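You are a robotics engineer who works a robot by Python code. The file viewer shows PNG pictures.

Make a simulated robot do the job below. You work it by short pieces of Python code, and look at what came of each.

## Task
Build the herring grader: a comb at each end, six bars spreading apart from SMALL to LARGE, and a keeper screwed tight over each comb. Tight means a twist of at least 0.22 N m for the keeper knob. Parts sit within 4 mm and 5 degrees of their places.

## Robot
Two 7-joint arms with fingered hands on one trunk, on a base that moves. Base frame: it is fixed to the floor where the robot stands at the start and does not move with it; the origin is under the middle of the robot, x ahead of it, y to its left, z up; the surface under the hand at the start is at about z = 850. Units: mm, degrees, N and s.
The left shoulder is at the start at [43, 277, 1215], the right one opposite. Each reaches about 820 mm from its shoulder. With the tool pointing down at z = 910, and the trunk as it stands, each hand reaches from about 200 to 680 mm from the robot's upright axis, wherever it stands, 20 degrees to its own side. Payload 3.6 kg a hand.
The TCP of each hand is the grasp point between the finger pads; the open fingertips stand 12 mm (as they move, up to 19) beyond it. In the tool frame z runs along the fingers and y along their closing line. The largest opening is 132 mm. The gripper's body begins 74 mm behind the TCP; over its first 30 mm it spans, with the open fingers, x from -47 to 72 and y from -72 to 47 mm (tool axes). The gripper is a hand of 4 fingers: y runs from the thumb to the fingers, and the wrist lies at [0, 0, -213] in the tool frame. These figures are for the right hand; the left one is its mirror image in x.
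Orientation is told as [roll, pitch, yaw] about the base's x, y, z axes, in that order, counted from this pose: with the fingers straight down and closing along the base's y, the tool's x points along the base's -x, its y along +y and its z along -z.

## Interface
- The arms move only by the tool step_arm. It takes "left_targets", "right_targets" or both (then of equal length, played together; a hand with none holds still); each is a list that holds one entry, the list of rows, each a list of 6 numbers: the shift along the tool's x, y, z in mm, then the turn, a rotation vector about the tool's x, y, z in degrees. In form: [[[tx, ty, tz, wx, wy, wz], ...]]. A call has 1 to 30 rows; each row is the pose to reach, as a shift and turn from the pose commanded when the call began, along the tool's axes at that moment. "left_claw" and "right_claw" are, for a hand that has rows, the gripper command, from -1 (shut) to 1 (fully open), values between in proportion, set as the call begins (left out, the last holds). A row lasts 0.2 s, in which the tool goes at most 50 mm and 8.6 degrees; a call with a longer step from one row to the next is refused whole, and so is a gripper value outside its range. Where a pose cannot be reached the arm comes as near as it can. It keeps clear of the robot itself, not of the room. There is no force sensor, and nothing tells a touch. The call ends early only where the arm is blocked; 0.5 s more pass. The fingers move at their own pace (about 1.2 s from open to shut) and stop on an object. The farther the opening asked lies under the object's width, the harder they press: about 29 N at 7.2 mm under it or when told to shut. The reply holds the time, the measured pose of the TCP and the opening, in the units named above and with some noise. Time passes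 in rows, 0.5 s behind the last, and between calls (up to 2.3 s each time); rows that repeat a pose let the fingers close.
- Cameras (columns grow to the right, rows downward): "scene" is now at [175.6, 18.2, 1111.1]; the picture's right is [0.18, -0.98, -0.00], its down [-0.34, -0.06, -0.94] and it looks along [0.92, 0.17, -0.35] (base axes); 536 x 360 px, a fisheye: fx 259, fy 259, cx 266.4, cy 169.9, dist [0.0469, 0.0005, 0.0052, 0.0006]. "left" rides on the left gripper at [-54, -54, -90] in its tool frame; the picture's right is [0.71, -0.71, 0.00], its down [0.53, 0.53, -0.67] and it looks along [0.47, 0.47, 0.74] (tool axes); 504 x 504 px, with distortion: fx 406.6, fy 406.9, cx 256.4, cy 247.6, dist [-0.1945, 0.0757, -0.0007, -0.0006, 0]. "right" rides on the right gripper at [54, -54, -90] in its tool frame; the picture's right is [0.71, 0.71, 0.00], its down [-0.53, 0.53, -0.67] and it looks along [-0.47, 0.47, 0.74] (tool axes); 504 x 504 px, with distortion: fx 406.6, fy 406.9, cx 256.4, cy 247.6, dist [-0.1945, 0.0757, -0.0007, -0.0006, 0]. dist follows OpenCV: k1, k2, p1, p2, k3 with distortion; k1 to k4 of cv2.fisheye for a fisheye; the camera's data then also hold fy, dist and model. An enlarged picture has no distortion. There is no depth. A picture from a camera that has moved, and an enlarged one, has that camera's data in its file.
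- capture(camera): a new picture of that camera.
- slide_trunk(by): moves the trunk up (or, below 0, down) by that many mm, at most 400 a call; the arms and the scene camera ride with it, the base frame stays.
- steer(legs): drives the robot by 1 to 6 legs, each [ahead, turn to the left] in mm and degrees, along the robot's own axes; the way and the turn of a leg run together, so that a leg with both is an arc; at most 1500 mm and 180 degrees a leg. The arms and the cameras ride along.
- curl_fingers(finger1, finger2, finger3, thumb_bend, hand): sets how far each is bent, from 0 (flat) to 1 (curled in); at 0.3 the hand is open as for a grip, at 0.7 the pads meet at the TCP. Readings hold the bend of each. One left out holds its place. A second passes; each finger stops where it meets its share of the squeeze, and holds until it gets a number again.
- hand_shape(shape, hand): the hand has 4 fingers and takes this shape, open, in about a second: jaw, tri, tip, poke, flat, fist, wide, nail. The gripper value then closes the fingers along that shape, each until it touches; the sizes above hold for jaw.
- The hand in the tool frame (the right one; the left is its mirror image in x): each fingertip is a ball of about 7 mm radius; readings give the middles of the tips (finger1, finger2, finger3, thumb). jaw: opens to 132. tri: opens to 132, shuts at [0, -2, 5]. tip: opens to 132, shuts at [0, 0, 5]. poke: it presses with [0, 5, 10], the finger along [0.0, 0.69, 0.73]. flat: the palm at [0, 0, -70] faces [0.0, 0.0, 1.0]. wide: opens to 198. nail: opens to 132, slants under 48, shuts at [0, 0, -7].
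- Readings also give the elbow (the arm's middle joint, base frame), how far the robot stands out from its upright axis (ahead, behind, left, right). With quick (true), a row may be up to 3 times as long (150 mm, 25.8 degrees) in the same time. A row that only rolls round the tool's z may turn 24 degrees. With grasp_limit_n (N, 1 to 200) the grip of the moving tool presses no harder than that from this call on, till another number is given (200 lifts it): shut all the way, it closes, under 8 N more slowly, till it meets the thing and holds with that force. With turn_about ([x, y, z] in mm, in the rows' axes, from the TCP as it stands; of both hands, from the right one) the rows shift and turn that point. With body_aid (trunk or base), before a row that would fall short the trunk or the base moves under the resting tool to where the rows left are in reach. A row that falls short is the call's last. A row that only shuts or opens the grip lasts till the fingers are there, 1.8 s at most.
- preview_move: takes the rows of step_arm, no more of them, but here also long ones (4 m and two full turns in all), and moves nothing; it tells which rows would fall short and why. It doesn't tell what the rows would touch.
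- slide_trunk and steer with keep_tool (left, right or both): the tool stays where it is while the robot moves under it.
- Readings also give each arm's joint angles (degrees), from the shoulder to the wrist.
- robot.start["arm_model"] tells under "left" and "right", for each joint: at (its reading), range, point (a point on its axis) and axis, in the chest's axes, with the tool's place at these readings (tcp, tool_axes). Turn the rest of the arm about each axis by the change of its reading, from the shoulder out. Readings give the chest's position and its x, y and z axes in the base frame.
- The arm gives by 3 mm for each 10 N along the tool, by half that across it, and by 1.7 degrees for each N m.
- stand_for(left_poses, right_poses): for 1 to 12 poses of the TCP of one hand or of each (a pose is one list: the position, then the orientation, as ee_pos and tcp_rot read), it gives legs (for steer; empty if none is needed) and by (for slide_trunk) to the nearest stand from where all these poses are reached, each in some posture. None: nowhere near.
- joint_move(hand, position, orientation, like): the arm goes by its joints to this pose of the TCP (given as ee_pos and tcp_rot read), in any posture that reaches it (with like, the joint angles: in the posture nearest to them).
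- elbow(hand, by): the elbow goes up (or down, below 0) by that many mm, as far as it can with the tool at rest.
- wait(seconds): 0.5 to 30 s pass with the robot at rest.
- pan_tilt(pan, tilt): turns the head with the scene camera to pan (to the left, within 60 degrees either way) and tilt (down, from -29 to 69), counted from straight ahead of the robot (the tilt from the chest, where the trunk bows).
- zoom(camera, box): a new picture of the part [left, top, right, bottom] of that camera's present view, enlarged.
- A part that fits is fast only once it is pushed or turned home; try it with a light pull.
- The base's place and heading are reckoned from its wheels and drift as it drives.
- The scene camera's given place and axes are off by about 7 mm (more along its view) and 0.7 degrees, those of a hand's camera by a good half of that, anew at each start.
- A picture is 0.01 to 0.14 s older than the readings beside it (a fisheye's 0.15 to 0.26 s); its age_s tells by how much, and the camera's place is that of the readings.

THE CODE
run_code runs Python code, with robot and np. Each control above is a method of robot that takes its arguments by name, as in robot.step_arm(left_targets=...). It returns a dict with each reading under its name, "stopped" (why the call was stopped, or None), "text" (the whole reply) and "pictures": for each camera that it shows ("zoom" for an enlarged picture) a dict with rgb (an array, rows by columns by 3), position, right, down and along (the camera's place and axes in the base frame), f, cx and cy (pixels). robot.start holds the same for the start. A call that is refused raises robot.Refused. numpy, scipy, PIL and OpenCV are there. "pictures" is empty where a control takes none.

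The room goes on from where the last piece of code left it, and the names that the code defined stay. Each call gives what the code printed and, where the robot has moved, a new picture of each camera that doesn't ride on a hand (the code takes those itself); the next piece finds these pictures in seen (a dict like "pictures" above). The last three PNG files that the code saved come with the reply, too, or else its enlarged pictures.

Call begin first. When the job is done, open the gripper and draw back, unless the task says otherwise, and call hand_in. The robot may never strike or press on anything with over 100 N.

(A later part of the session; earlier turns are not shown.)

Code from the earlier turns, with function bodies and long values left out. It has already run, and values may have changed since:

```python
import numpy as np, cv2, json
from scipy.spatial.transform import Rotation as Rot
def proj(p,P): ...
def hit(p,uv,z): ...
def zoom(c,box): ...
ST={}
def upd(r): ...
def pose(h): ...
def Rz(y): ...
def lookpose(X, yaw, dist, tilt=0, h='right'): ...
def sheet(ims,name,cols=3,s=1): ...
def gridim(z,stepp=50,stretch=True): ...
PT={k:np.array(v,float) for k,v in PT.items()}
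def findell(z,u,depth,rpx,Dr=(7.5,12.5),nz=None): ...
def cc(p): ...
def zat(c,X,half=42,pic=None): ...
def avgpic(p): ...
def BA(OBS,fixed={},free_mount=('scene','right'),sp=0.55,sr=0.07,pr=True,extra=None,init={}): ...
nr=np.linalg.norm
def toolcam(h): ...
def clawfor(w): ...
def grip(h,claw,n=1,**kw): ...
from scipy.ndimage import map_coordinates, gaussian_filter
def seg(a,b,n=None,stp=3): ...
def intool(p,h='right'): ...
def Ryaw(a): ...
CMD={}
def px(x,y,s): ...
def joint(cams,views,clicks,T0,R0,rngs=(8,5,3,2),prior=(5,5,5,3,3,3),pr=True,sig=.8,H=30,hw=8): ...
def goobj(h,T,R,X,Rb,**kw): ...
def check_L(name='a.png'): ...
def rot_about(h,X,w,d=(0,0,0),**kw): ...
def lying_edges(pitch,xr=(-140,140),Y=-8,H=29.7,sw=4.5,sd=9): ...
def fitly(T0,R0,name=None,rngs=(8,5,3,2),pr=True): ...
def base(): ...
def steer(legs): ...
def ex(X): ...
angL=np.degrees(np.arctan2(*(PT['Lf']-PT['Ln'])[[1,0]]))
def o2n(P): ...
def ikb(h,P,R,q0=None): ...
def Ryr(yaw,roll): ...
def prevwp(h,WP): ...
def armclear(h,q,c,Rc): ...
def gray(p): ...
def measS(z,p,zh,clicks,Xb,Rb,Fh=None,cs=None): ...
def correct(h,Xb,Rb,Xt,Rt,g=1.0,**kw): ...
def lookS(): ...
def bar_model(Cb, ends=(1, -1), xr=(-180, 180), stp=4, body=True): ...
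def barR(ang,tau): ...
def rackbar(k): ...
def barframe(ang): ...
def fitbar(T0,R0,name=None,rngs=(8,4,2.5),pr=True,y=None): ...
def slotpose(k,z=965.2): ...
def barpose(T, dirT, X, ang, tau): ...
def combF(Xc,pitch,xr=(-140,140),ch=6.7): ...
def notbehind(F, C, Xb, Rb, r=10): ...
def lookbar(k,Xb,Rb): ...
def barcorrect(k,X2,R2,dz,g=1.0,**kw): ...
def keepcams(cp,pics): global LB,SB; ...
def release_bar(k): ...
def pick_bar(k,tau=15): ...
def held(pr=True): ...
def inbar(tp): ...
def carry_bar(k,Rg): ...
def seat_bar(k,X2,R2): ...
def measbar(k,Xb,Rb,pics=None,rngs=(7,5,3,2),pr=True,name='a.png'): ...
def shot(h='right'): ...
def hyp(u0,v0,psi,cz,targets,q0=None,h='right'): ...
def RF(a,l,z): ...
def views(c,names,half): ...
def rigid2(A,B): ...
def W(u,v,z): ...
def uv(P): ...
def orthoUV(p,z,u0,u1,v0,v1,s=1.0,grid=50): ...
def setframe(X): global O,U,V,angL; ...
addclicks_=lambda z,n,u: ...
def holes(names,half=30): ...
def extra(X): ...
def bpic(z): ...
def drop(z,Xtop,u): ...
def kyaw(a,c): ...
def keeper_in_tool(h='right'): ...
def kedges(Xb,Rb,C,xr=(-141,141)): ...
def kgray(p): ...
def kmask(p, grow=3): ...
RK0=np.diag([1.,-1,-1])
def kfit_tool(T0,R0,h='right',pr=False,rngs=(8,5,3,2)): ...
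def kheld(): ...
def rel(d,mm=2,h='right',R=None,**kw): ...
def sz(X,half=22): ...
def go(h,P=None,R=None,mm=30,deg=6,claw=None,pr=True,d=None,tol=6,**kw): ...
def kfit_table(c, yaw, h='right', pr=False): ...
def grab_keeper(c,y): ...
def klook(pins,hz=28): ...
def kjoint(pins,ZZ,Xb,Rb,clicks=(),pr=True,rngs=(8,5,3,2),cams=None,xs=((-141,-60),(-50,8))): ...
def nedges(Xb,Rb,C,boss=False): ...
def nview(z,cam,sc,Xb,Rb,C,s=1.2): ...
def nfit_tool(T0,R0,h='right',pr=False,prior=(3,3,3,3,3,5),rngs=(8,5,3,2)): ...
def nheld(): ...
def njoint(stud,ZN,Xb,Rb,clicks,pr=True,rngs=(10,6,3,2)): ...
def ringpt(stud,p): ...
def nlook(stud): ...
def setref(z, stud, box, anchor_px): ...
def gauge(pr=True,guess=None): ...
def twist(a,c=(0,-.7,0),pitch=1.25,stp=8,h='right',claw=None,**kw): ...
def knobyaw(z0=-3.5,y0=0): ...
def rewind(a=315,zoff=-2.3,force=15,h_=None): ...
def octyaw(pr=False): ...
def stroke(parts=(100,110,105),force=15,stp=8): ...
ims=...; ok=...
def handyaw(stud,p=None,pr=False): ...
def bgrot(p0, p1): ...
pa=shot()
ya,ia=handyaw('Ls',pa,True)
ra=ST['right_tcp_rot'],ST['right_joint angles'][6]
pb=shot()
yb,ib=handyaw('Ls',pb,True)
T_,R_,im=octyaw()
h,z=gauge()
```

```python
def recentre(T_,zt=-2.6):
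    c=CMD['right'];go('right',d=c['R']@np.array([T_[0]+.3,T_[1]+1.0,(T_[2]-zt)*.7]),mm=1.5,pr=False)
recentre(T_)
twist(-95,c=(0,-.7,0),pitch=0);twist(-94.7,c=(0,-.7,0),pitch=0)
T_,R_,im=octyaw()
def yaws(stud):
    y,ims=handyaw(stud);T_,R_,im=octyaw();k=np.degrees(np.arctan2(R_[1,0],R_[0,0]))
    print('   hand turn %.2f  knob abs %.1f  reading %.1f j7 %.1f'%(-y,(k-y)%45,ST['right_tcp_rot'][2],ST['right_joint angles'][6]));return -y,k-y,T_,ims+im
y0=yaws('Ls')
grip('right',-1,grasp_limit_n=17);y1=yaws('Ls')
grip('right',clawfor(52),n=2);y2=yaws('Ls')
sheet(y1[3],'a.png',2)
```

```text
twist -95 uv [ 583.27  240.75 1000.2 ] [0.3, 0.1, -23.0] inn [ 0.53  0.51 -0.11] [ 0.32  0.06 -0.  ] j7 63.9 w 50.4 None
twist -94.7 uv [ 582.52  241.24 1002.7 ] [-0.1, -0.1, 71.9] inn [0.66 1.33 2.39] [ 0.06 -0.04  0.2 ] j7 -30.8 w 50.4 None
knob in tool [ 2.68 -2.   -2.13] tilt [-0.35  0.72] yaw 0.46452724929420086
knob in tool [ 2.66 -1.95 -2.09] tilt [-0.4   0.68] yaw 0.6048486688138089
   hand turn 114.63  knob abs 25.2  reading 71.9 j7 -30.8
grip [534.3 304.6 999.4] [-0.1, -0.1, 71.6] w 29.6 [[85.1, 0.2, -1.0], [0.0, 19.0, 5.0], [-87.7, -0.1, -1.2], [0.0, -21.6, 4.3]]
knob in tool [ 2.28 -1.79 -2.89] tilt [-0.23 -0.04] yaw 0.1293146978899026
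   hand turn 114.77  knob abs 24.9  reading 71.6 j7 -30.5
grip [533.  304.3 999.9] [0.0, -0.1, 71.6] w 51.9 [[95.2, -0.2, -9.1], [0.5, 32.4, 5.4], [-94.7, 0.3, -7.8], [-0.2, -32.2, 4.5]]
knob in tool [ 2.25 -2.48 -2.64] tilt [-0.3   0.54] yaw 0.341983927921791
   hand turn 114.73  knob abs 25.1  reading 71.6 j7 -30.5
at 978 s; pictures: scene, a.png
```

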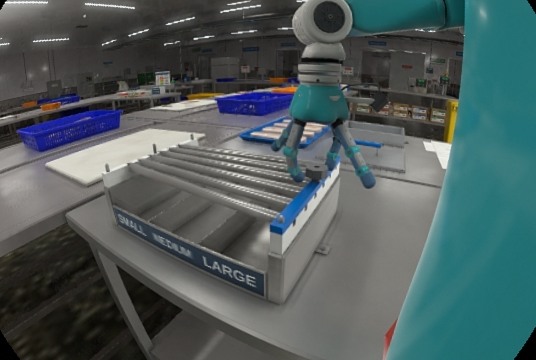

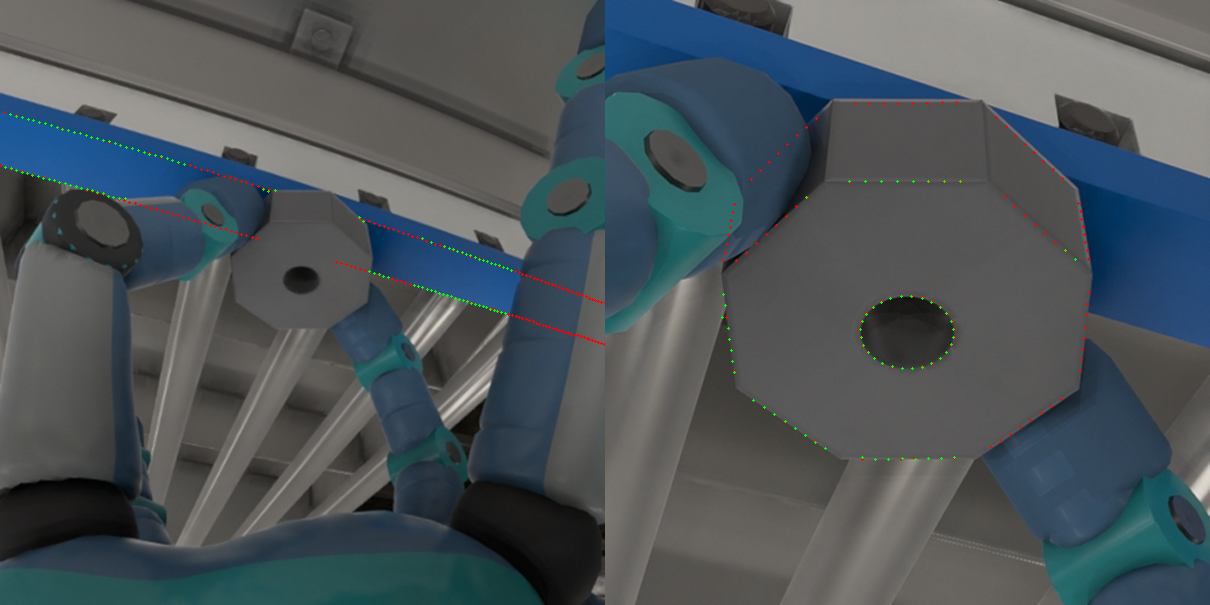

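```python
def recentre(T_,zt=-3.6):
    c=CMD['right'];go('right',d=c['R']@np.array([T_[0]-1.0,T_[1]+1.2,(T_[2]-zt)*.7]),mm=1.5,pr=False)
recentre(y2[2])
y0=yaws('Ls');grip('right',-1,grasp_limit_n=17);y1=yaws('Ls')
cum=0
for i in range(4):
    twist(8,c=(0,-.3,0),pitch=1.0,stp=3);cum+=8;y=yaws('Ls');lag=y0[0]+cum-y[0]
    print('>>> cum',cum,'wrist lag %.2f deg = %.2f N m'%(lag,lag/1.7),'knob turned %.1f'%(y[1]-y0[1]))
    if lag>.85 or y[1]-y0[1]<cum-14: break
grip('right',clawfor(52),n=2);y2=yaws('Ls');print('spring back %.2f = %.2f N m'%(y2[0]-y[0],(y2[0]-y[0])/1.7),'knob turned %.1f'%(y2[1]-y0[1]))
h,z=gauge()
sheet(y[3]+[z],'a.png',3)
```

```text
knob in tool [ 1.02 -0.03 -3.46] tilt [0.07 0.17] yaw 0.17436612204519708
   hand turn 114.71  knob abs 24.9  reading 71.6 j7 -30.9
grip [535.6 302.  998. ] [0.0, 0.0, 71.6] w 30.3 [[89.2, -0.4, -3.0], [-0.2, 21.3, 5.0], [-84.5, 0.1, 0.2], [0.3, -19.6, 4.3]]
knob in tool [ 0.95  0.07 -3.97] tilt [-0.05 -0.15] yaw 0.3024105781694789
   hand turn 114.74  knob abs 25.0  reading 71.6 j7 -30.9
twist 8 uv [583.43 237.81 998.2 ] [0.0, 0.0, 64.2] inn [ 1.13 -0.42 -1.41] [-0.    0.08  0.5 ] j7 -23.3 w 30.1 None
knob in tool [ 0.82 -0.04 -3.69] tilt [-0.46 -0.35] yaw -5.231062077317248
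   hand turn 122.25  knob abs 27.0  reading 64.2 j7 -23.3
>>> cum 8 wrist lag 0.46 deg = 0.27 N m knob turned 2.1
twist 8 uv [583.33 237.82 998.3 ] [-0.2, 0.0, 56.3] inn [ 1.   -0.46 -1.29] [-0.11 -0.08  0.6 ] j7 -15.4 w 29.9 None
knob in tool [ 0.74 -0.03 -3.6 ] tilt [-0.65 -0.17] yaw -6.07068125680306
   hand turn 130.16  knob abs 34.1  reading 56.3 j7 -15.4
>>> cum 16 wrist lag 0.55 deg = 0.32 N m knob turned 9.2
twist 8 uv [583.34 237.92 998.1 ] [-0.2, 0.0, 48.5] inn [ 0.98 -0.39 -1.47] [-0.13 -0.07  0.8 ] j7 -7.6 w 29.9 None
knob in tool [ 1.02 -0.27 -3.88] tilt [-0.69  0.  ] yaw -6.64373268461757
   hand turn 137.97  knob abs 41.3  reading 48.5 j7 -7.6
>>> cum 24 wrist lag 0.74 deg = 0.43 N m knob turned 16.4
twist 8 uv [583.14 237.94 998.1 ] [-0.3, -0.2, 40.5] inn [ 0.75 -0.42 -1.44] [-0.1  -0.26  0.8 ] j7 0.8 w 29.9 None
knob in tool [ 0.97 -0.5  -3.95] tilt [-0.1   0.52] yaw -8.127825584549978
   hand turn 145.89  knob abs 2.8  reading 40.5 j7 0.8
>>> cum 32 wrist lag 0.82 deg = 0.48 N m knob turned 22.9
grip [ 534.   302.4 1001.1] [-0.4, -0.2, 39.9] w 51.8 [[93.7, -0.1, -6.7], [0.1, 31.8, 5.4], [-96.2, -0.7, -8.6], [-0.3, -32.8, 4.7]]
knob in tool [ 1.04 -1.29 -3.24] tilt [-0.02  0.18] yaw -9.482583524316444
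   hand turn 146.75  knob abs 2.3  reading 39.9 j7 1.4
spring back 0.86 = 0.50 N m knob turned 22.4
gauge match 0.86 knob top 1003.8 gap to keeper 0.6 lateral -0.04
at 987 s; pictures: scene, a.png
```

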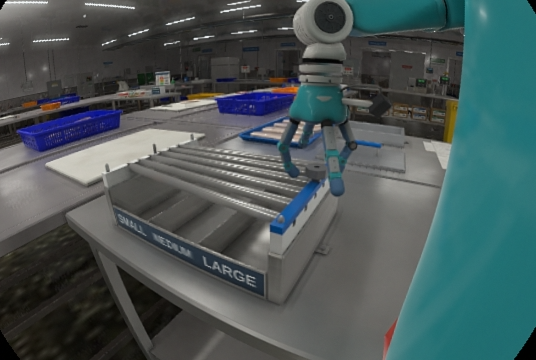

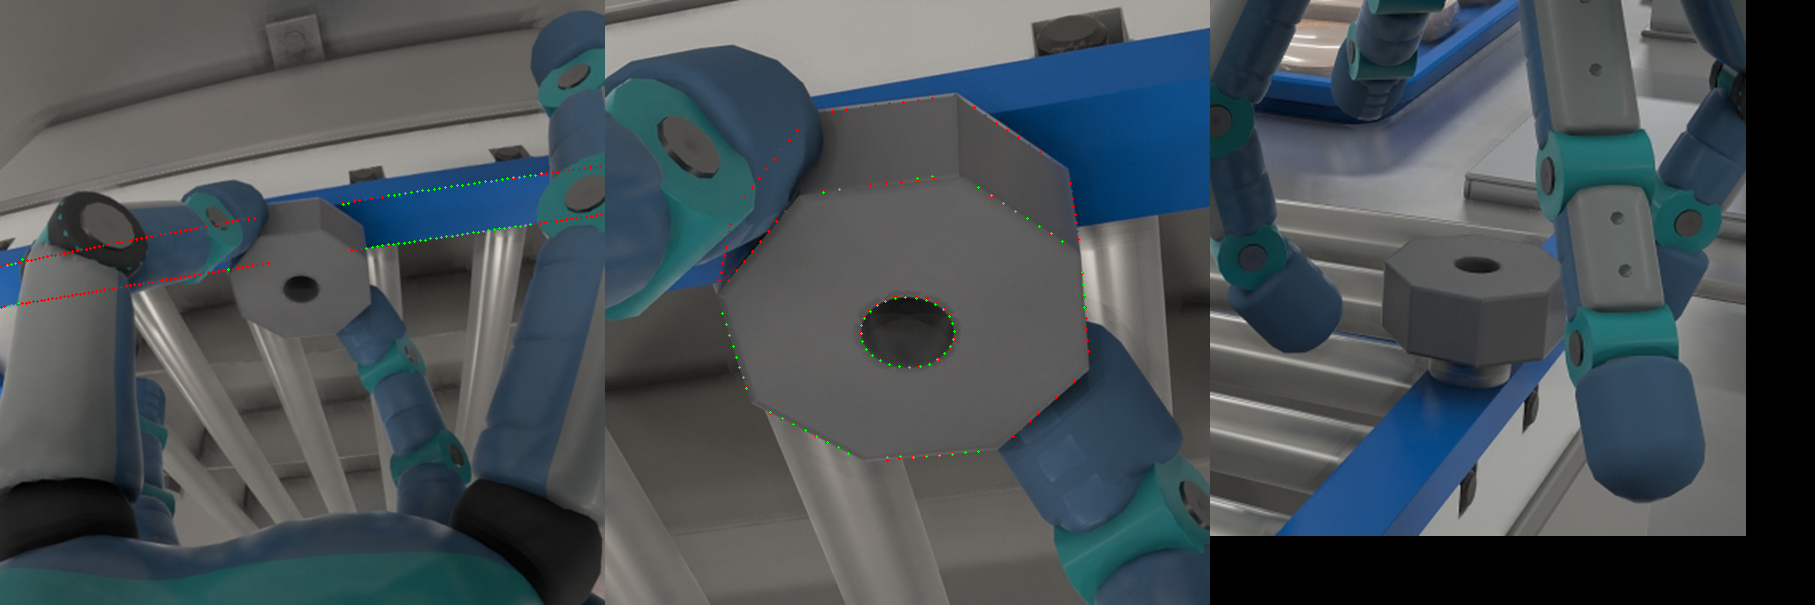

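```python
CMD['right']['contact']=False
go('right',d=[0,0,30],mm=6,pr=False)
go('right',W(640,230,1100),Rz(-40),mm=20)
upd(robot.hand_shape(shape='jaw',hand='right'))
ps=cc(shot('scene'))
zL=[zat('scene',PT['Ls']+[0,0,-5],14,ps),zat('scene',PT['Ln']+[0,0,-10],14,ps)]
print(base())
r=steer([[335,0]])
upd(robot.pan_tilt(pan=-35,tilt=69));s1=shot('scene')
upd(robot.pan_tilt(pan=-60,tilt=22));p=shot()
sheet(zL+[s1,p],'a.png',2,1.3)
```

```text
right uv [ 640.59  230.68 1100.7 ] [-0.2, 0.2, -40.0] cmd-target [0.31 0.46 0.43] inn [0.51 0.75 0.7 ] [-0.02  0.28  0.  ] q [-35.3, 86.8, 47.5, 123.4, 98.1, -100.9, 67.5]
[121.17  -0.12  88.19]
base uv [133.94 335.28  88.69] None
at 999 s; pictures: scene, a.png
```

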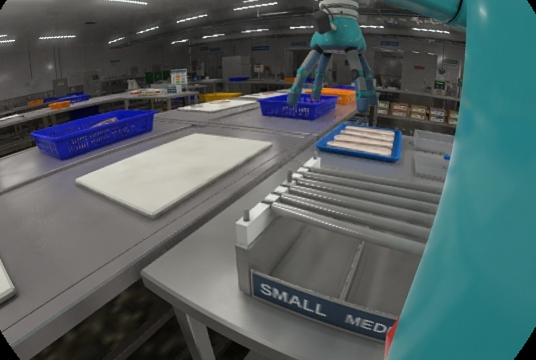

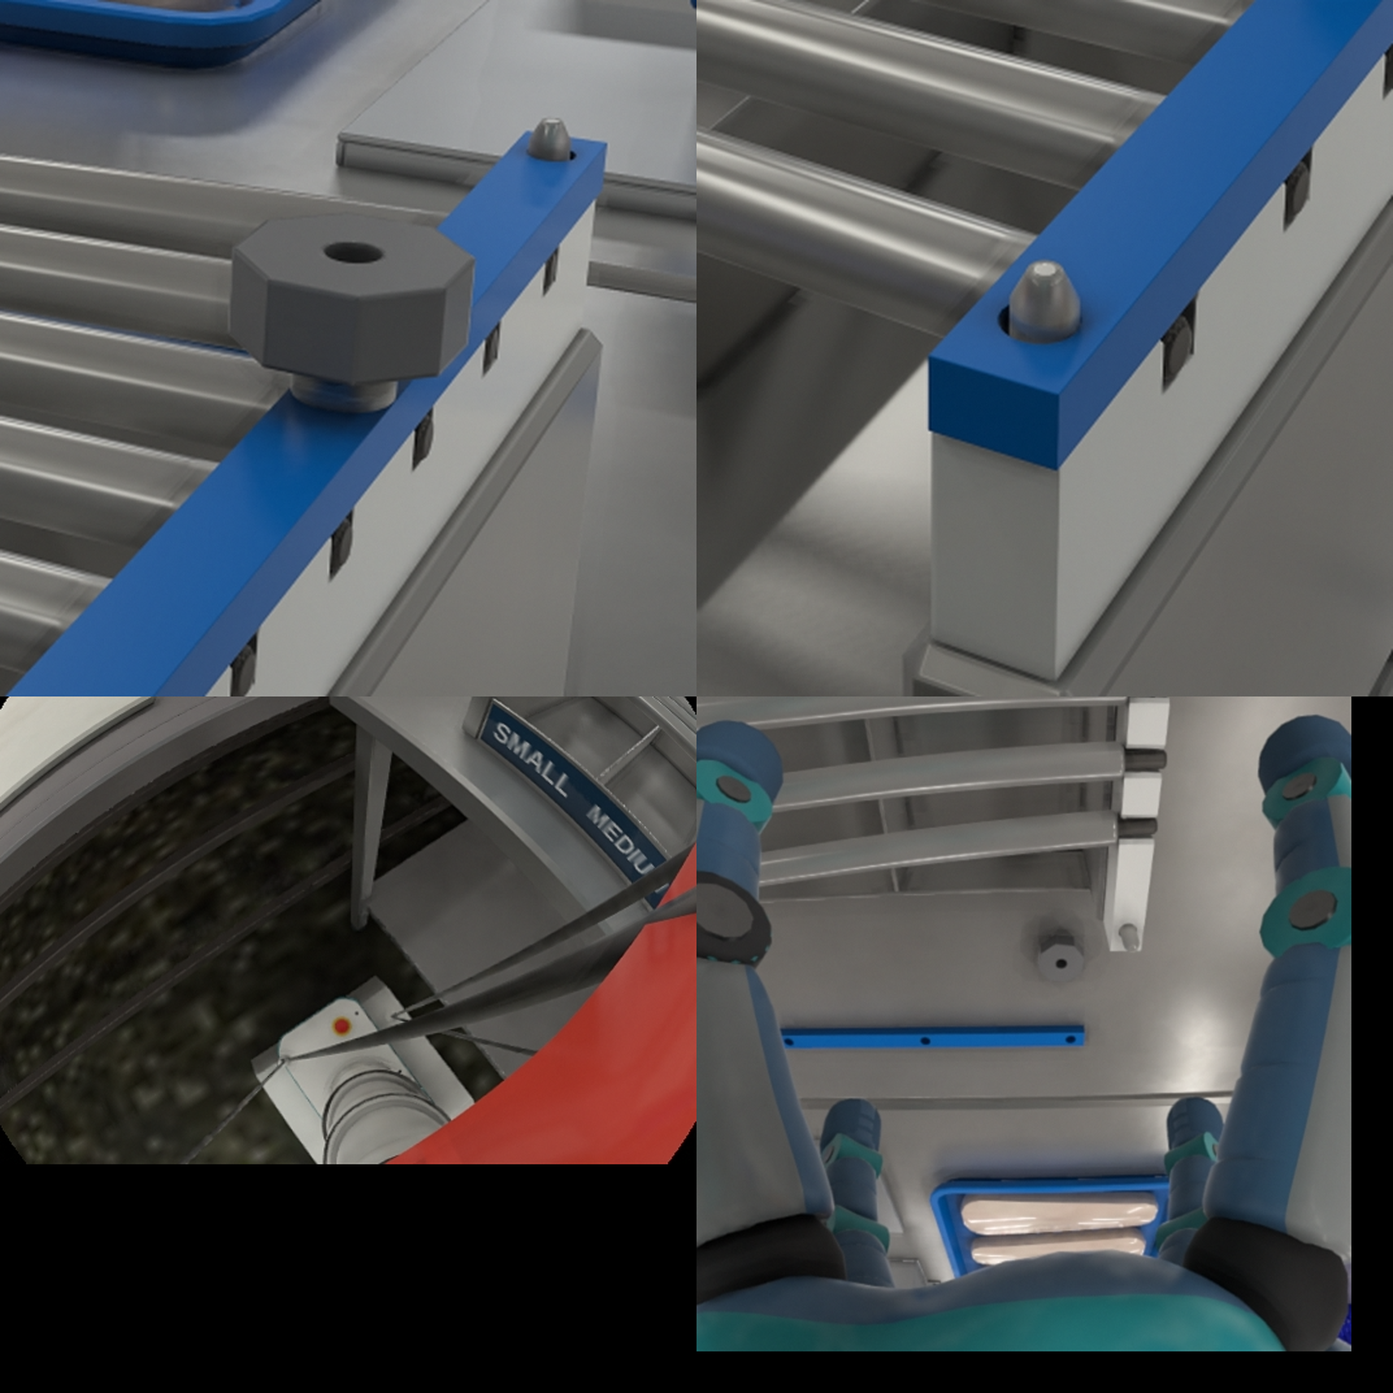

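```python
OBS=[];q=cc(avgpic(p))
for n,u,zz in (('K2a',(1070,1039),860.2),('K2b',(925,1041),860.2),('K2c',(789,1042),860.2),('N2',(1061,964),873.4)):
    PT[n]=hit(q,px(u[0]-696.8,u[1]-696.8,1.3),zz);print(n,uv(PT[n]))
print(uv(hit(q,px(1131-696.8,945-696.8,1.3),986.5)))
ZZ=[];p1=holes(['N2','K2a','K2b','K2c'])
ZP=views('right',['Sf'],30)+views('scene',['Sn','Ss','Sf'],20)
P,R=lookpose(W(600,618,985),angL,290,25);print(uv(P))
go('right',P,R,mm=30,deg=6)
ZP+=views('right',['Sn','Ss','Sf'],30)
P,R=lookpose(W(590,618,985),angL+90,300,0);print(uv(P))
prevwp('right',[(P,R)])
sheet([gridim(z) for z in ZP],'a.png',4,.9)
```

```text
K2a [888.82 604.01 860.2 ]
K2b [888.5  476.35 860.2 ]
K2c [887.84 348.86 860.2 ]
N2 [799.09 593.85 873.4 ]
[707.95 620.   986.5 ]
N2 [256.14 254.4 ] 9.517982934899514
K2a [259.   256.74] 9.577066153906872
K2b [260.62 253.7 ] 9.78865226622324
K2c [259.72 251.4 ] 10.338247771397429
[ 547.66  618.   1148.17]
right uv [ 548.48  618.7  1148.4 ] [-18.3, 17.5, -41.3] cmd-target [0.41 0.44 0.13] inn [0.73 0.79 0.23] [ 0.04  0.12 -0.18] q [-24.4, 97.9, 36.5, 116.0, 126.5, -87.0, 68.9]
[ 590.    494.96 1118.2 ]
every row is in reach
right fingertips at the last pose, as now bent (base frame): [[467.0, 500.0, 1112.0], [455.0, 602.0, 1112.0], [557.0, 615.0, 1112.0], [569.0, 513.0, 1112.0]]
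at 1001 s; pictures: scene, a.png
```

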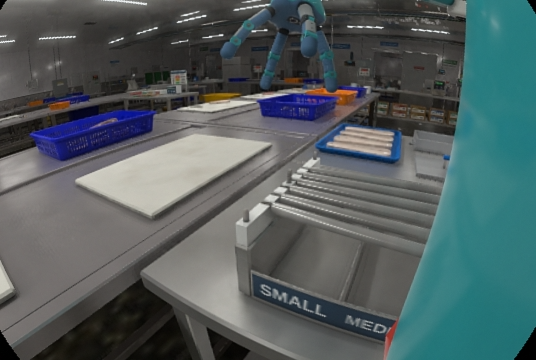

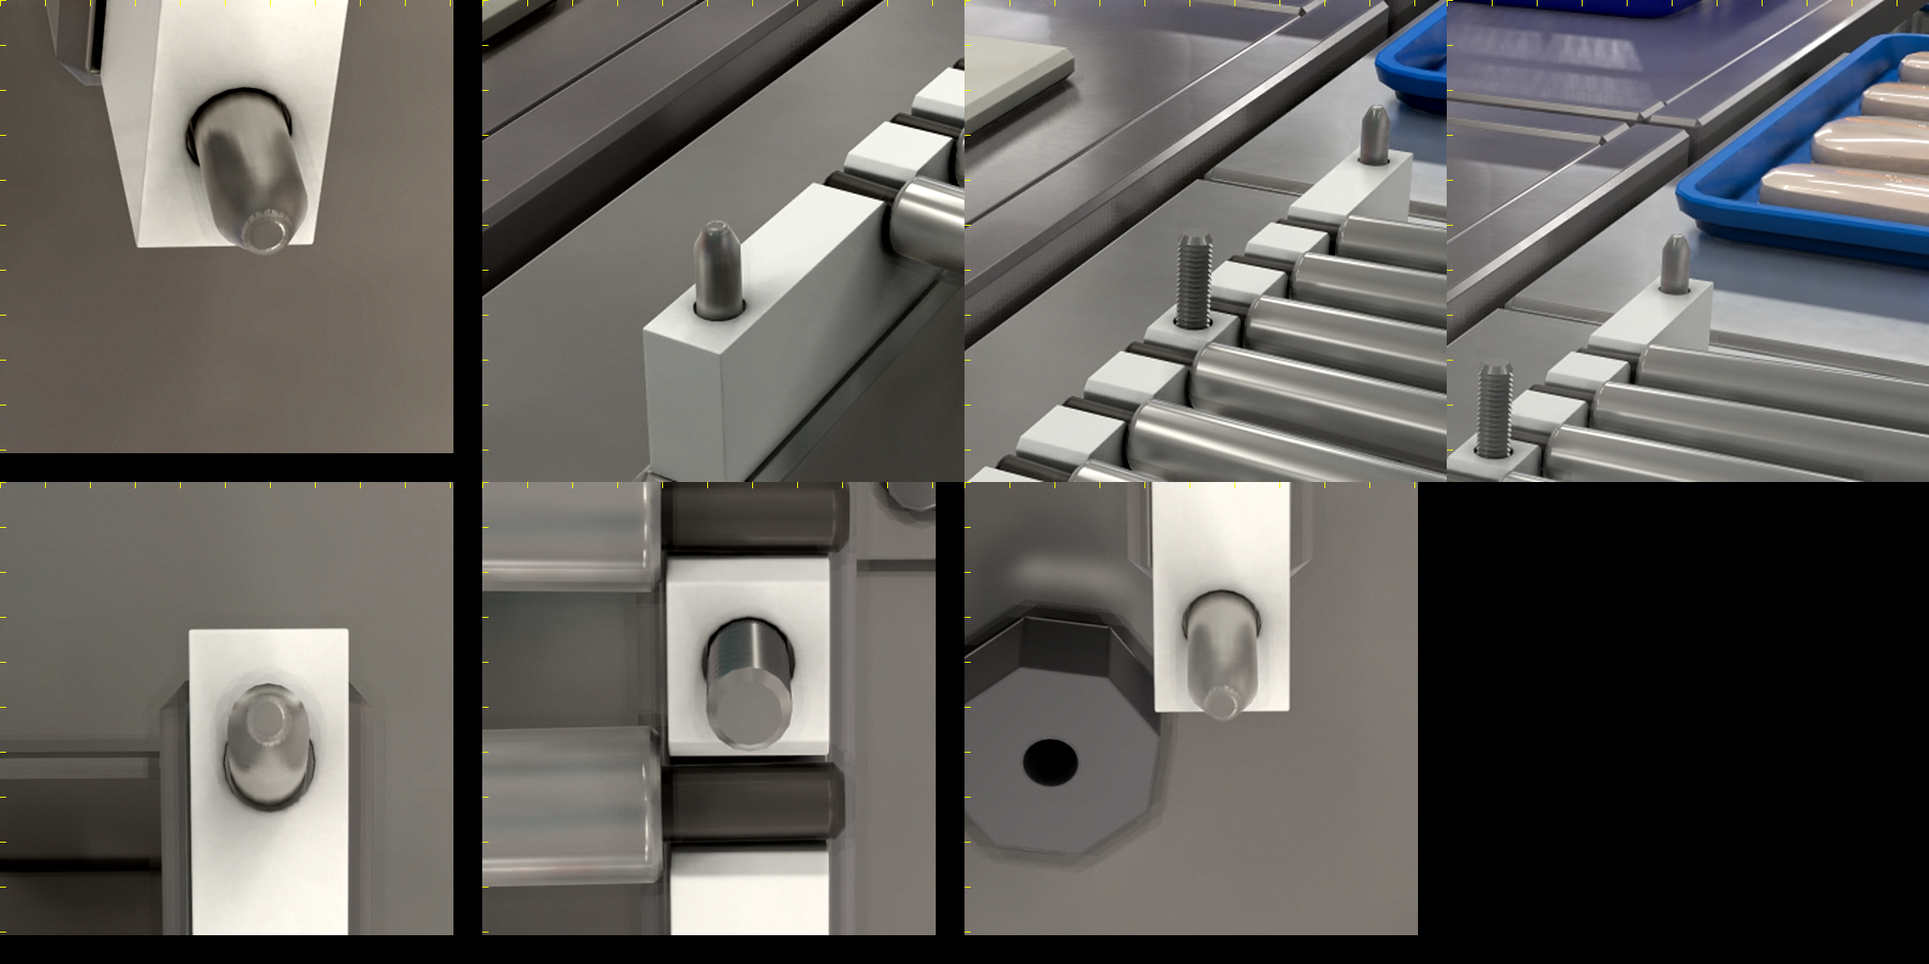

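```python
c=482.4
for z,n,u in [(ZP[0],'Sf',(267,236)),(ZP[1],'Sn',(717-c,225)),(ZP[2],'Ss',(1196-2*c,231)),(ZP[2],'Sf',(1377-2*c,106)),(ZP[4],'Sn',(267,720-c)),(ZP[5],'Ss',(748-c,711-c)),(ZP[6],'Sf',(1222-2*c,705-c)),(ZP[6],'N2',(1050-2*c,762-c))]: addclicks_(z,n,px(*u,.9))
P,R=lookpose(W(582,618,985),angL-90,290,0);print(uv(P))
go('right',P,R,mm=30,deg=7)
ZP=views('right',['Sn','Ss','Sf'],30)
ZZ=[]
P,R=lookpose(W(870,500,860),angL,345,5);print(uv(P))
go('right',W(650,600,1100),Rz(-50),mm=30,deg=8,pr=False)
go('right',P+[0,0,10],R,mm=30,deg=8);p1=holes(['N2','K2a','K2b','K2c'])
P,R=lookpose(W(860,540,860),angL+85,330,0);print(uv(P))
go('right',P+[0,0,25],R,mm=30,deg=8);p2=holes(['N2','K2a','K2b'])
sheet([gridim(z) for z in ZP+[ZZ[0],ZZ[4]]]+[p2['rgb']],'a.png',3,1)
```

```text
[ 582.    734.39 1110.76]
right uv [ 581.1   734.18 1110.5 ] [-0.1, -0.1, -128.4] cmd-target [-0.51 -0.19 -0.15] inn [-0.87 -0.31 -0.26] [-0.02  0.14 -0.11] q [-41.7, 138.6, 28.5, 98.3, 129.0, -64.2, 150.2]
[ 732.16  500.   1039.38]
right uv [ 734.83  500.32 1047.9 ] [-3.7, 3.3, -38.1] cmd-target [ 1.1   0.27 -0.62] inn [ 2.61  0.63 -1.48] [-0.27 -0.08  0.31] q [-47.3, 70.9, 53.4, 113.6, 90.6, -100.9, 41.0]
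N2 [239.22 266.28] 9.65089363933785
K2a [245.21 265.38] 9.904003280749789
K2b [252.28 263.51] 9.476956784050387
K2c [254.85 260.42] 10.090014280976195
[ 847.54  397.57 1015.52]
right uv [ 850.71  398.29 1041.1 ] [-0.2, 0.3, 46.9] cmd-target [1.66 0.59 0.31] inn [3.06 1.08 0.58] [-0.36  0.06  0.19] q [-56.6, 63.4, 62.4, 96.6, 82.4, -99.3, -71.8]
N2 [242.52 254.51] 9.322858794795314
K2a [240.17 258.28] 9.508226564322644
K2b [244.69 262.47] 9.715849295333031
at 1013 s; pictures: scene, a.png
```

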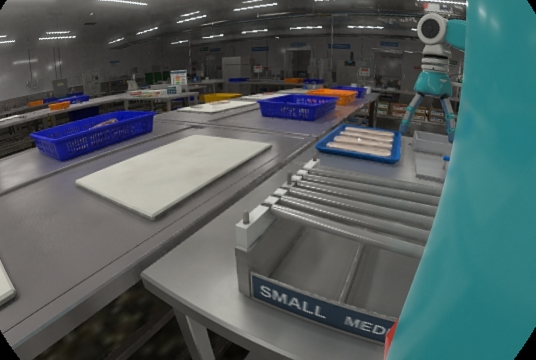

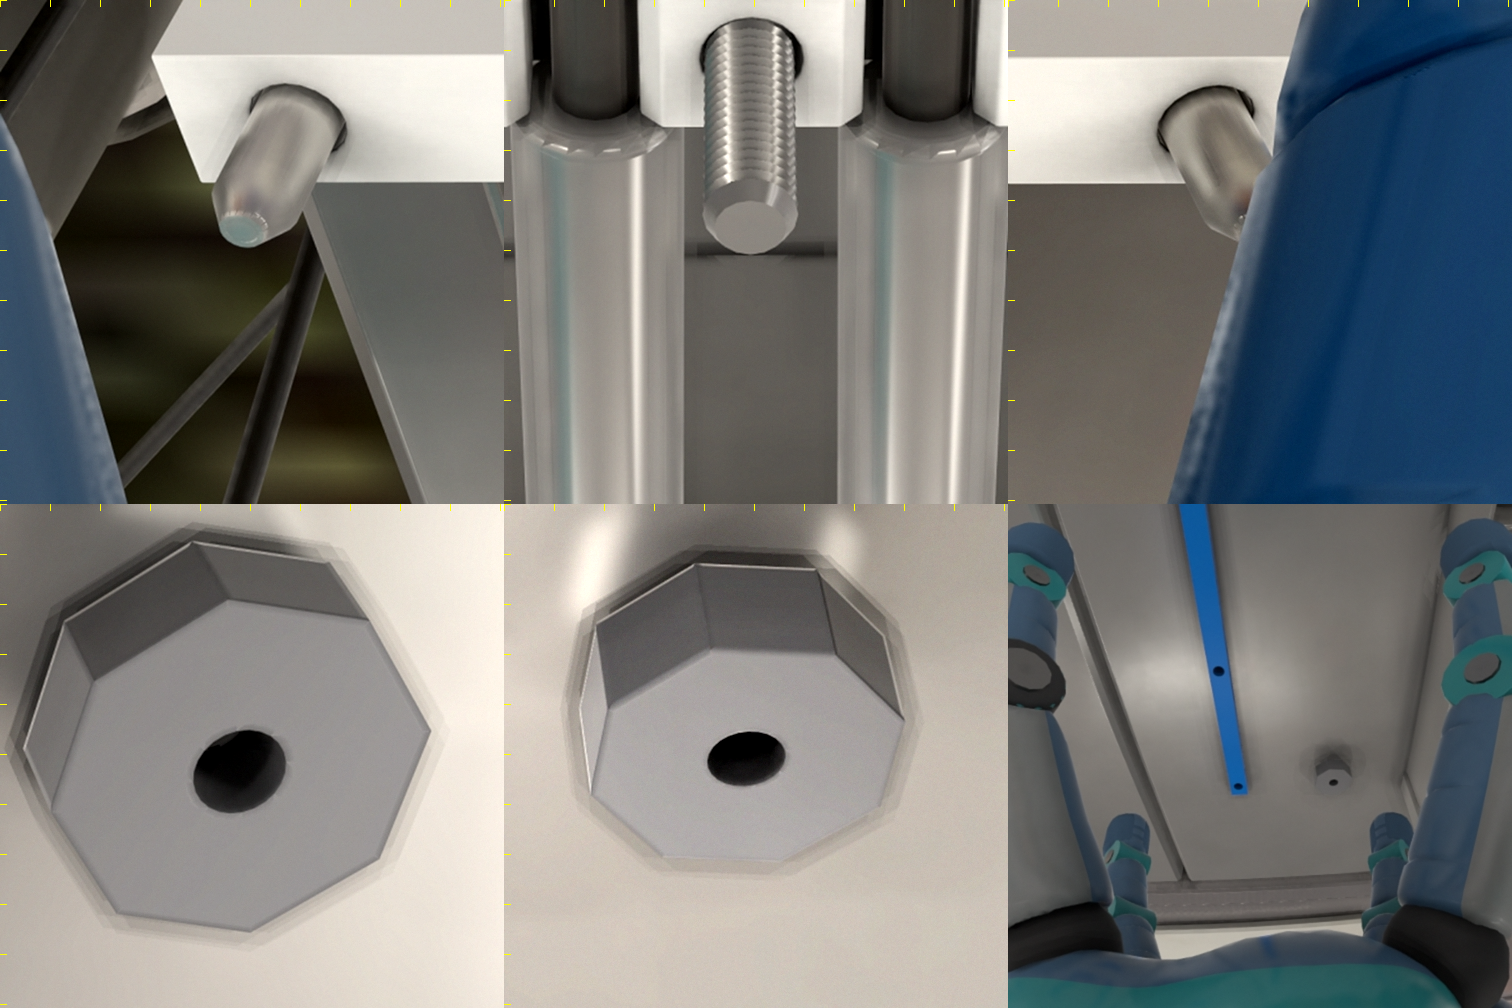

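```python
addclicks_(ZP[0],'Sn',(242,230));addclicks_(ZP[1],'Ss',(246.5,227))
def extra(X):
    r=[(nr((X['Sf']-X['Sn'])[:2])-256)/.2,(X['Sf'][2]-X['Sn'][2])/.2,(X['Ss'][2]-X['Sn'][2]-6)/.2,*(((X['Sf']+X['Sn'])/2-X['Ss'])[:2]/.2),(X['Ss'][2]-992.6)/.7]
    r+=[*(((X['K2a']+X['K2c'])/2-X['K2b'])/.2),(X['K2a'][2]-X['K2c'][2])/.2,(nr(X['K2a']-X['K2c'])-256)/.3]
    return r
B=BA(OBS,free_mount=(),extra=extra)
setframe({n:B['X'][n] for n in ('Sn','Ss','Sf')})
for n in ('N2','K2a','K2b','K2c'): PT[n]=B['X'][n];print(n,uv(PT[n]))
z=bpic(ZZ[0]);top=[(92,681),(228,599),(368,619),(431,731),(381,858),(251,932),(116,913),(52,806)]
C=np.array([hit(z,(u[0],u[1]-504),PT['N2'][2]) for u in top])-PT['N2'];aa=np.degrees(np.arctan2(C[:,1],C[:,0]))%45;print(np.hypot(C[:,0],C[:,1]),aa)
yK=kyaw('K2a','K2c');print(yK)
prevwp('right',[(PT['K2b']+[0,0,150],Rz(yK)),(PT['K2b']+[0,0,3],Rz(yK)),(PT['K2b']+[0,0,180],Rz(yK)),(W(750,560,1040),Rz(-40)),(W(582,618,1040),Rz(angL)),(W(582,618,984),Rz(angL))])
```

```text
obs rms 0.3606570073061914 noise rms [0.37 0.21 0.25 0.01 0.04 0.02] bad []
K2a [797.46 702.34 860.09] [890.49 605.09 860.09] sd [0.46 0.39 0.51]
K2b [811.58 575.08 860.1 ] [889.65 477.05 860.1 ] sd [0.44 0.35 0.53]
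K2c [825.66 447.78 860.12] [888.77 348.99 860.12] sd [0.49 0.4  0.52]
N2 [708.62 681.21 873.1 ] [799.8  594.49 873.1 ] sd [0.41 0.34 0.52]
Sf [617.3  697.52 986.69] [711.   621.35 986.69] sd [0.36 0.3  0.38]
Sn [363.06 667.7  986.67] [455.02 621.44 986.67] sd [0.33 0.34 0.37]
Ss [490.13 682.62 992.71] [582.96 621.41 992.71] sd [0.33 0.3  0.37]
frame [-16.01   1.19   0.  ] 6.6876730893251946 dz 0.19962308548266114 res {'Sn': array([ 0.03, -0.  , -0.01]), 'Ss': array([-0.04,  0.01, -0.02]), 'Sf': array([ 0.01, -0.01,  0.03])} base [133.13 331.56  88.71]
N2 [798.9  591.01 873.1 ]
K2a [889.59 601.64 860.09]
K2b [888.79 473.6  860.1 ]
K2c [887.95 345.53 860.12]
[18.11 17.91 17.91 17.92 18.14 18.11 18.07 17.84] [21.41 20.81 21.49 20.29 20.9  20.93 20.75 19.23]
-83.67853670948334
every row is in reach
right fingertips at the last pose, as now bent (base frame): [[417.0, 674.0, 978.0], [481.0, 755.0, 979.0], [562.0, 691.0, 979.0], [498.0, 611.0, 978.0]]
at 1013 s; pictures: scene
```

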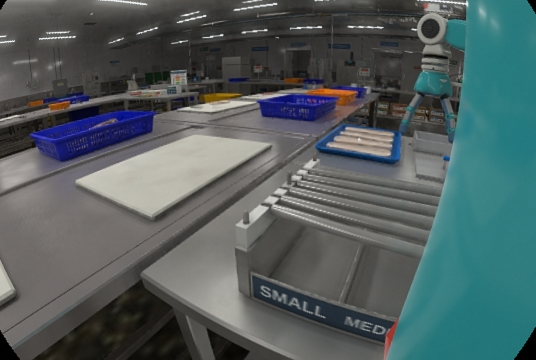

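```python
upd(robot.hand_shape(shape='tip',hand='right'))
go('right',PT['K2b']+[0,0,170],Rz(yK),mm=25,deg=8,claw=clawfor(36),pr=False)
go('right',PT['K2b']+[0,0,20],mm=18)
cK,yK2,ims=kfit_table(PT['K2b'],yK)
print(cK-PT['K2b'])
assert nr(cK-PT['K2b'])<3
TK,RK,ims2=grab_keeper((cK+PT['K2b'])/2,yK)
sheet(ims[:1]+ims2,'a.png',3)
```

```text
right uv [887.93 473.73 879.4 ] [0.1, 0.1, -83.8] cmd-target [-0.4   0.01 -0.32] inn [-0.88  0.02 -0.7 ] [ 0.06 -0.   -0.02] q [-27.7, 64.1, 28.7, 73.7, 69.7, -83.8, 54.0]
keeper uv [888.37 473.87 860.02] yaw -83.81766330062284
[-0.45  0.22 -0.08]
right uv [887.63 472.96 869.2 ] [0.1, 0.1, -83.8] cmd-target [-0.27 -0.28  0.38] inn [-0.85 -0.89  1.2 ] [ 0.11 -0.09 -0.12] q [-26.6, 63.4, 27.4, 72.2, 69.0, -82.8, 53.2]
right uv [887.85 474.84 864.3 ] [0.2, 0.1, -83.7] cmd-target [0. 0. 0.] inn [-0.85  1.01  1.7 ] [ 0.12 -0.19 -0.02] q [-26.0, 63.1, 26.8, 71.7, 68.6, -82.3, 53.0]
keeper in tool [-0.83  0.93  5.17] rot [ 0.01 -0.2   0.14]
grip [810.8 575.5 864.1] [0.2, 0.1, -83.8] w 12.4 [[88.2, -0.3, -1.5], [-0.4, 11.7, 4.7], [-87.8, -0.1, -3.7], [-0.8, -11.1, 3.6]]
[[83.8, -0.2, -1.5], [-0.4, 11.7, 4.7], [-84.7, 0.0, -0.8], [-0.8, -11.1, 3.6]] 12.4
keeper in tool [-0.92  0.96  4.99] rot [ 0.57 -0.18  0.14]
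right uv [889.66 473.93 870.3 ] [0.2, 0.1, -83.7] cmd-target [ 0.26  0.08 -0.08] inn [ 1.05  0.31 -0.3 ] [ 0.12 -0.19 -0.02] q [-26.6, 63.6, 27.6, 72.2, 69.1, -83.0, 53.1]
held True [[83.8, -0.2, -1.5], [-0.4, 11.7, 4.7], [-84.7, 0.0, -0.8], [-0.8, -11.1, 3.6]]
keeper in tool [-0.85  0.84  4.89] rot [ 0.67 -0.74  0.47]
at 1032 s; pictures: scene, a.png
```

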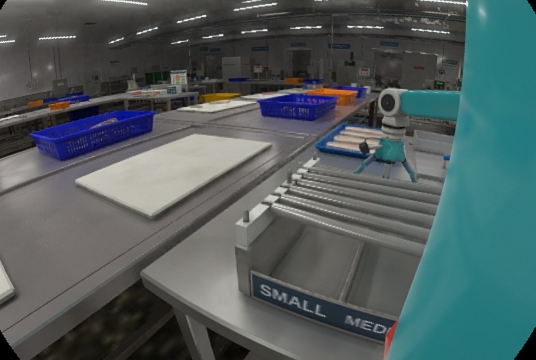

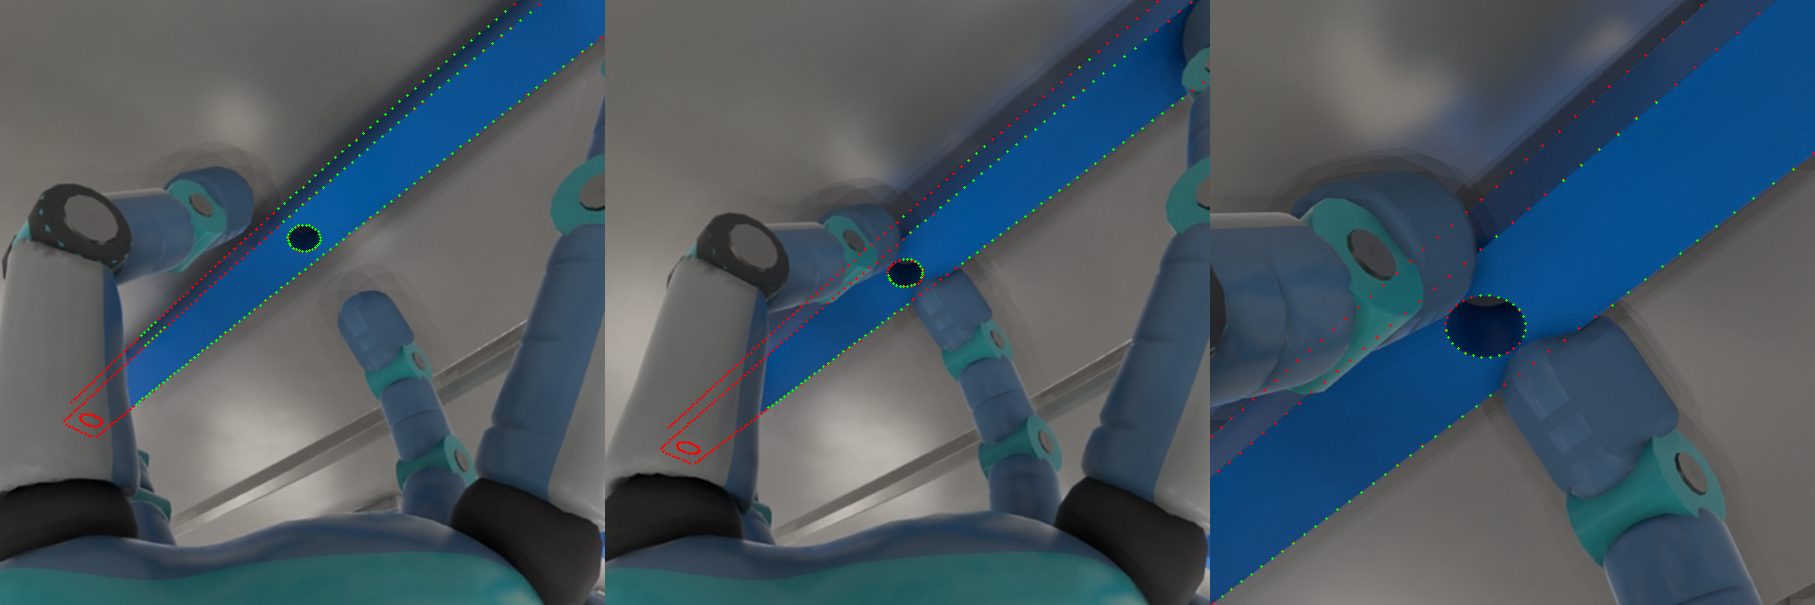

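```python
CMD['right']['contact']=True
go('right',d=[0,0,-6.5],mm=1.5)
grip('right',clawfor(28),n=2)
for i in range(3):
    go('right',d=[0,0,-1.3],mm=.7);T,R,ims0=kfit_tool(np.array([0,0,3.]),RK0)
    if T[2]<3.75: break
grip('right',-1,grasp_limit_n=18);upd(robot.wait(seconds=2));print(ST['right_fingertips'],ST['right_gripper_width'])
T,R,ims0=kfit_tool(T,R)
go('right',d=[0,0,9],mm=1.5);CMD['right']['contact']=False;upd(robot.wait(seconds=3));kheld()
TK,RK,ims=kfit_tool(T,R)
upd(robot.wait(seconds=6));TK,RK,ims=kfit_tool(TK,RK)
sheet(ims,'a.png',2)
```

```text
right uv [888.5  475.17 866.3 ] [0.2, 0.1, -83.8] cmd-target [0. 0. 0.] inn [-0.51  1.33  2.28] [ 0.1  -0.15 -0.12] q [-26.1, 63.2, 26.9, 71.7, 68.7, -82.4, 53.0]
grip [811.  576.6 866.5] [0.2, 0.1, -83.7] w 28.7 [[94.3, 0.1, -7.8], [0.1, 20.8, 5.4], [-92.9, 0.5, -7.8], [-0.8, -21.3, 5.3]]
right uv [889.01 472.69 864.3 ] [0.2, 0.1, -83.7] cmd-target [0. 0. 0.] inn [ 0.29 -1.07  1.58] [ 0.1  -0.15 -0.02] q [-26.1, 63.0, 26.9, 71.8, 68.6, -82.3, 53.0]
keeper in tool [-0.35  0.96  5.23] rot [ 0.04 -0.1   0.1 ]
right uv [887.77 474.95 862.7 ] [0.2, 0.1, -83.7] cmd-target [0. 0. 0.] inn [-1.21  1.03  1.28] [ 0.1  -0.15 -0.02] q [-26.0, 62.9, 26.7, 71.7, 68.5, -82.2, 53.0]
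keeper in tool [-0.94  1.47  3.81] rot [ 0.03 -0.19  0.15]
right uv [887.88 475.04 862.9 ] [0.1, 0.1, -83.7] cmd-target [0. 0. 0.] inn [-1.11  1.13  2.78] [ 0.08 -0.05 -0.02] q [-25.8, 63.0, 26.6, 71.4, 68.5, -82.3, 52.8]
keeper in tool [-1.07  1.41  3.93] rot [-0.04 -0.19  0.11]
grip [811.6 576.4 863.3] [0.3, 0.3, -83.7] w 11.0 [[95.1, -0.1, -8.1], [-1.3, 13.2, 5.4], [-92.9, 0.5, -7.8], [-0.1, -12.3, 5.8]]
[[88.2, 0.1, -2.1], [0.1, 11.7, 3.6], [-89.5, -0.1, -2.9], [0.7, -12.0, 4.0]] 13.7
keeper in tool [-1.87  0.18  3.39] rot [ 0.06 -0.24  0.36]
right uv [889.55 473.84 871.6 ] [0.2, 0.2, -83.7] cmd-target [0. 0. 0.] inn [0.69 0.13 2.48] [ 0.19 -0.14 -0.02] q [-26.5, 63.4, 27.6, 72.3, 68.9, -83.0, 53.2]
held True [[86.5, -0.2, -2.5], [-0.1, 12.7, 5.6], [-89.5, -0.1, -2.9], [0.7, -12.0, 4.0]]
keeper in tool [-1.72  0.02  3.54] rot [ 0.27 -0.38  0.56]
keeper in tool [-1.73  0.04  3.57] rot [ 0.28 -0.51  0.63]
at 1052 s; pictures: scene, a.png
```

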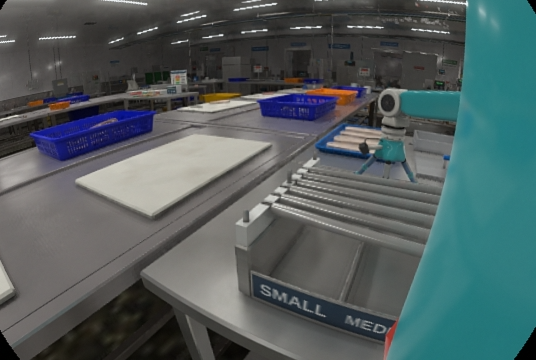

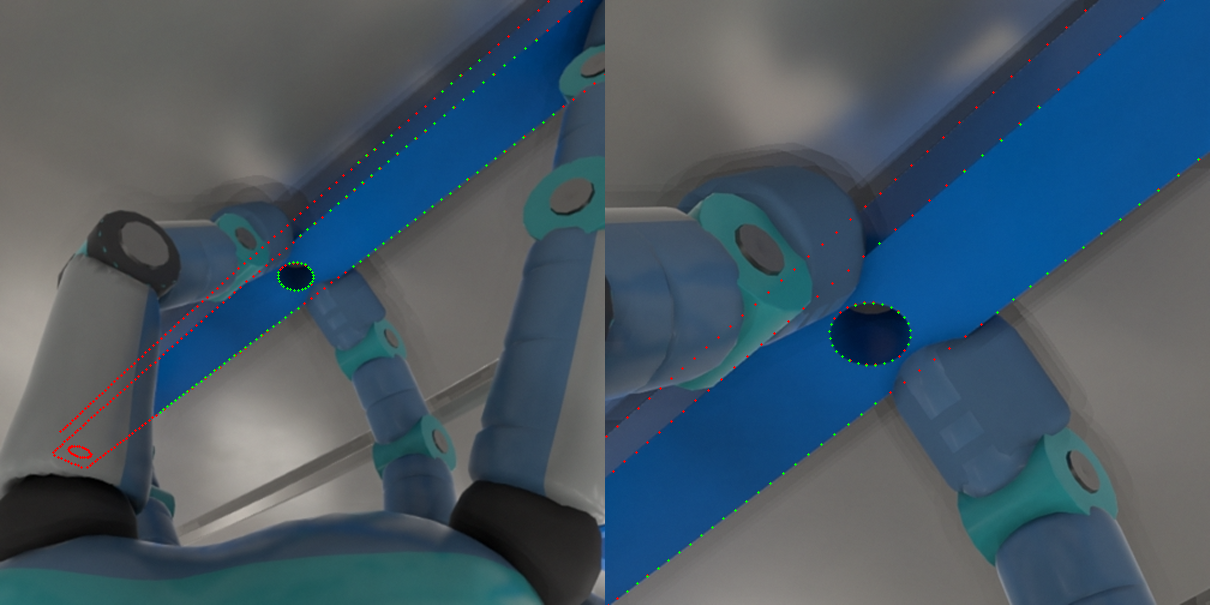

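```python
go('right',d=[0,0,20],mm=4,pr=False)
go('right',W(885,474,1040),mm=10);TK,RK,ims=kfit_tool(TK,RK)
assert pose('right')[0][2]>1035 and kheld() and TK[2]<4.8
RbK=Ryaw(angL+180)
goobj('right',TK,RK,PT['Ss']+[0,0,43],RbK,mm=12,deg=3.5);assert kheld()
TK,RK,ims=kfit_tool(TK,RK)
goobj('right',TK,RK,PT['Ss']+[0,0,31],RbK,mm=4,deg=2);TK,RK,ims=kfit_tool(TK,RK);kheld()
SP=['Sn','Ss','Sf'];ZZ=klook(SP)
sheet([gridim(z) for z in ZZ[:3]],'a.png',3,1.2)
print([(proj(cc(z),PT[n])+.5)*1.2 for z,n in zip(ZZ,['Sn','Ss','Ss'])])
```

```text
right uv [ 885.52  474.71 1040.2 ] [0.2, 0.2, -83.8] cmd-target [0.12 0.21 0.05] inn [0.44 0.77 0.2 ] [ 0.15 -0.11 -0.09] q [-38.5, 73.9, 50.1, 81.7, 78.7, -100.8, 58.5]
keeper in tool [-1.85  0.11  3.81] rot [-0.07  0.01  0.34]
held True [[86.5, -0.2, -2.5], [-0.1, 12.7, 5.6], [-89.5, -0.1, -2.9], [0.7, -12.0, 4.0]]
right uv [ 579.04  616.37 1039.9 ] [-0.2, 0.3, 6.3] cmd-target [-0.43 -0.63  0.15] inn [-1.04 -1.5   0.36] [-0.16  0.27 -0.05] q [-23.5, 114.0, 12.1, 126.3, 102.9, -66.5, 33.2]
held True [[86.4, -0.3, -1.1], [0.5, 12.7, 5.1], [-89.5, -0.1, -2.9], [0.7, -12.0, 4.0]]
keeper in tool [-1.85  0.29  4.15] rot [-0.25  0.33  0.21]
right uv [ 579.49  616.82 1029.6 ] [-0.5, 0.2, 6.8] cmd-target [-0.2  -0.25  0.51] inn [-0.67 -0.83  1.71] [-0.23 -0.15  0.32] q [-27.3, 117.4, 11.8, 125.8, 103.4, -61.4, 32.3]
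keeper in tool [-1.84  0.27  4.14] rot [-0.25  0.47  0.13]
held True [[86.4, -0.3, -1.1], [0.5, 12.7, 5.1], [-89.5, -0.1, -2.9], [0.7, -12.0, 4.0]]
[array([327.32, 373.62]), array([318.33, 367.06]), array([304.7 , 257.17])]
at 1067 s; pictures: scene, a.png
```

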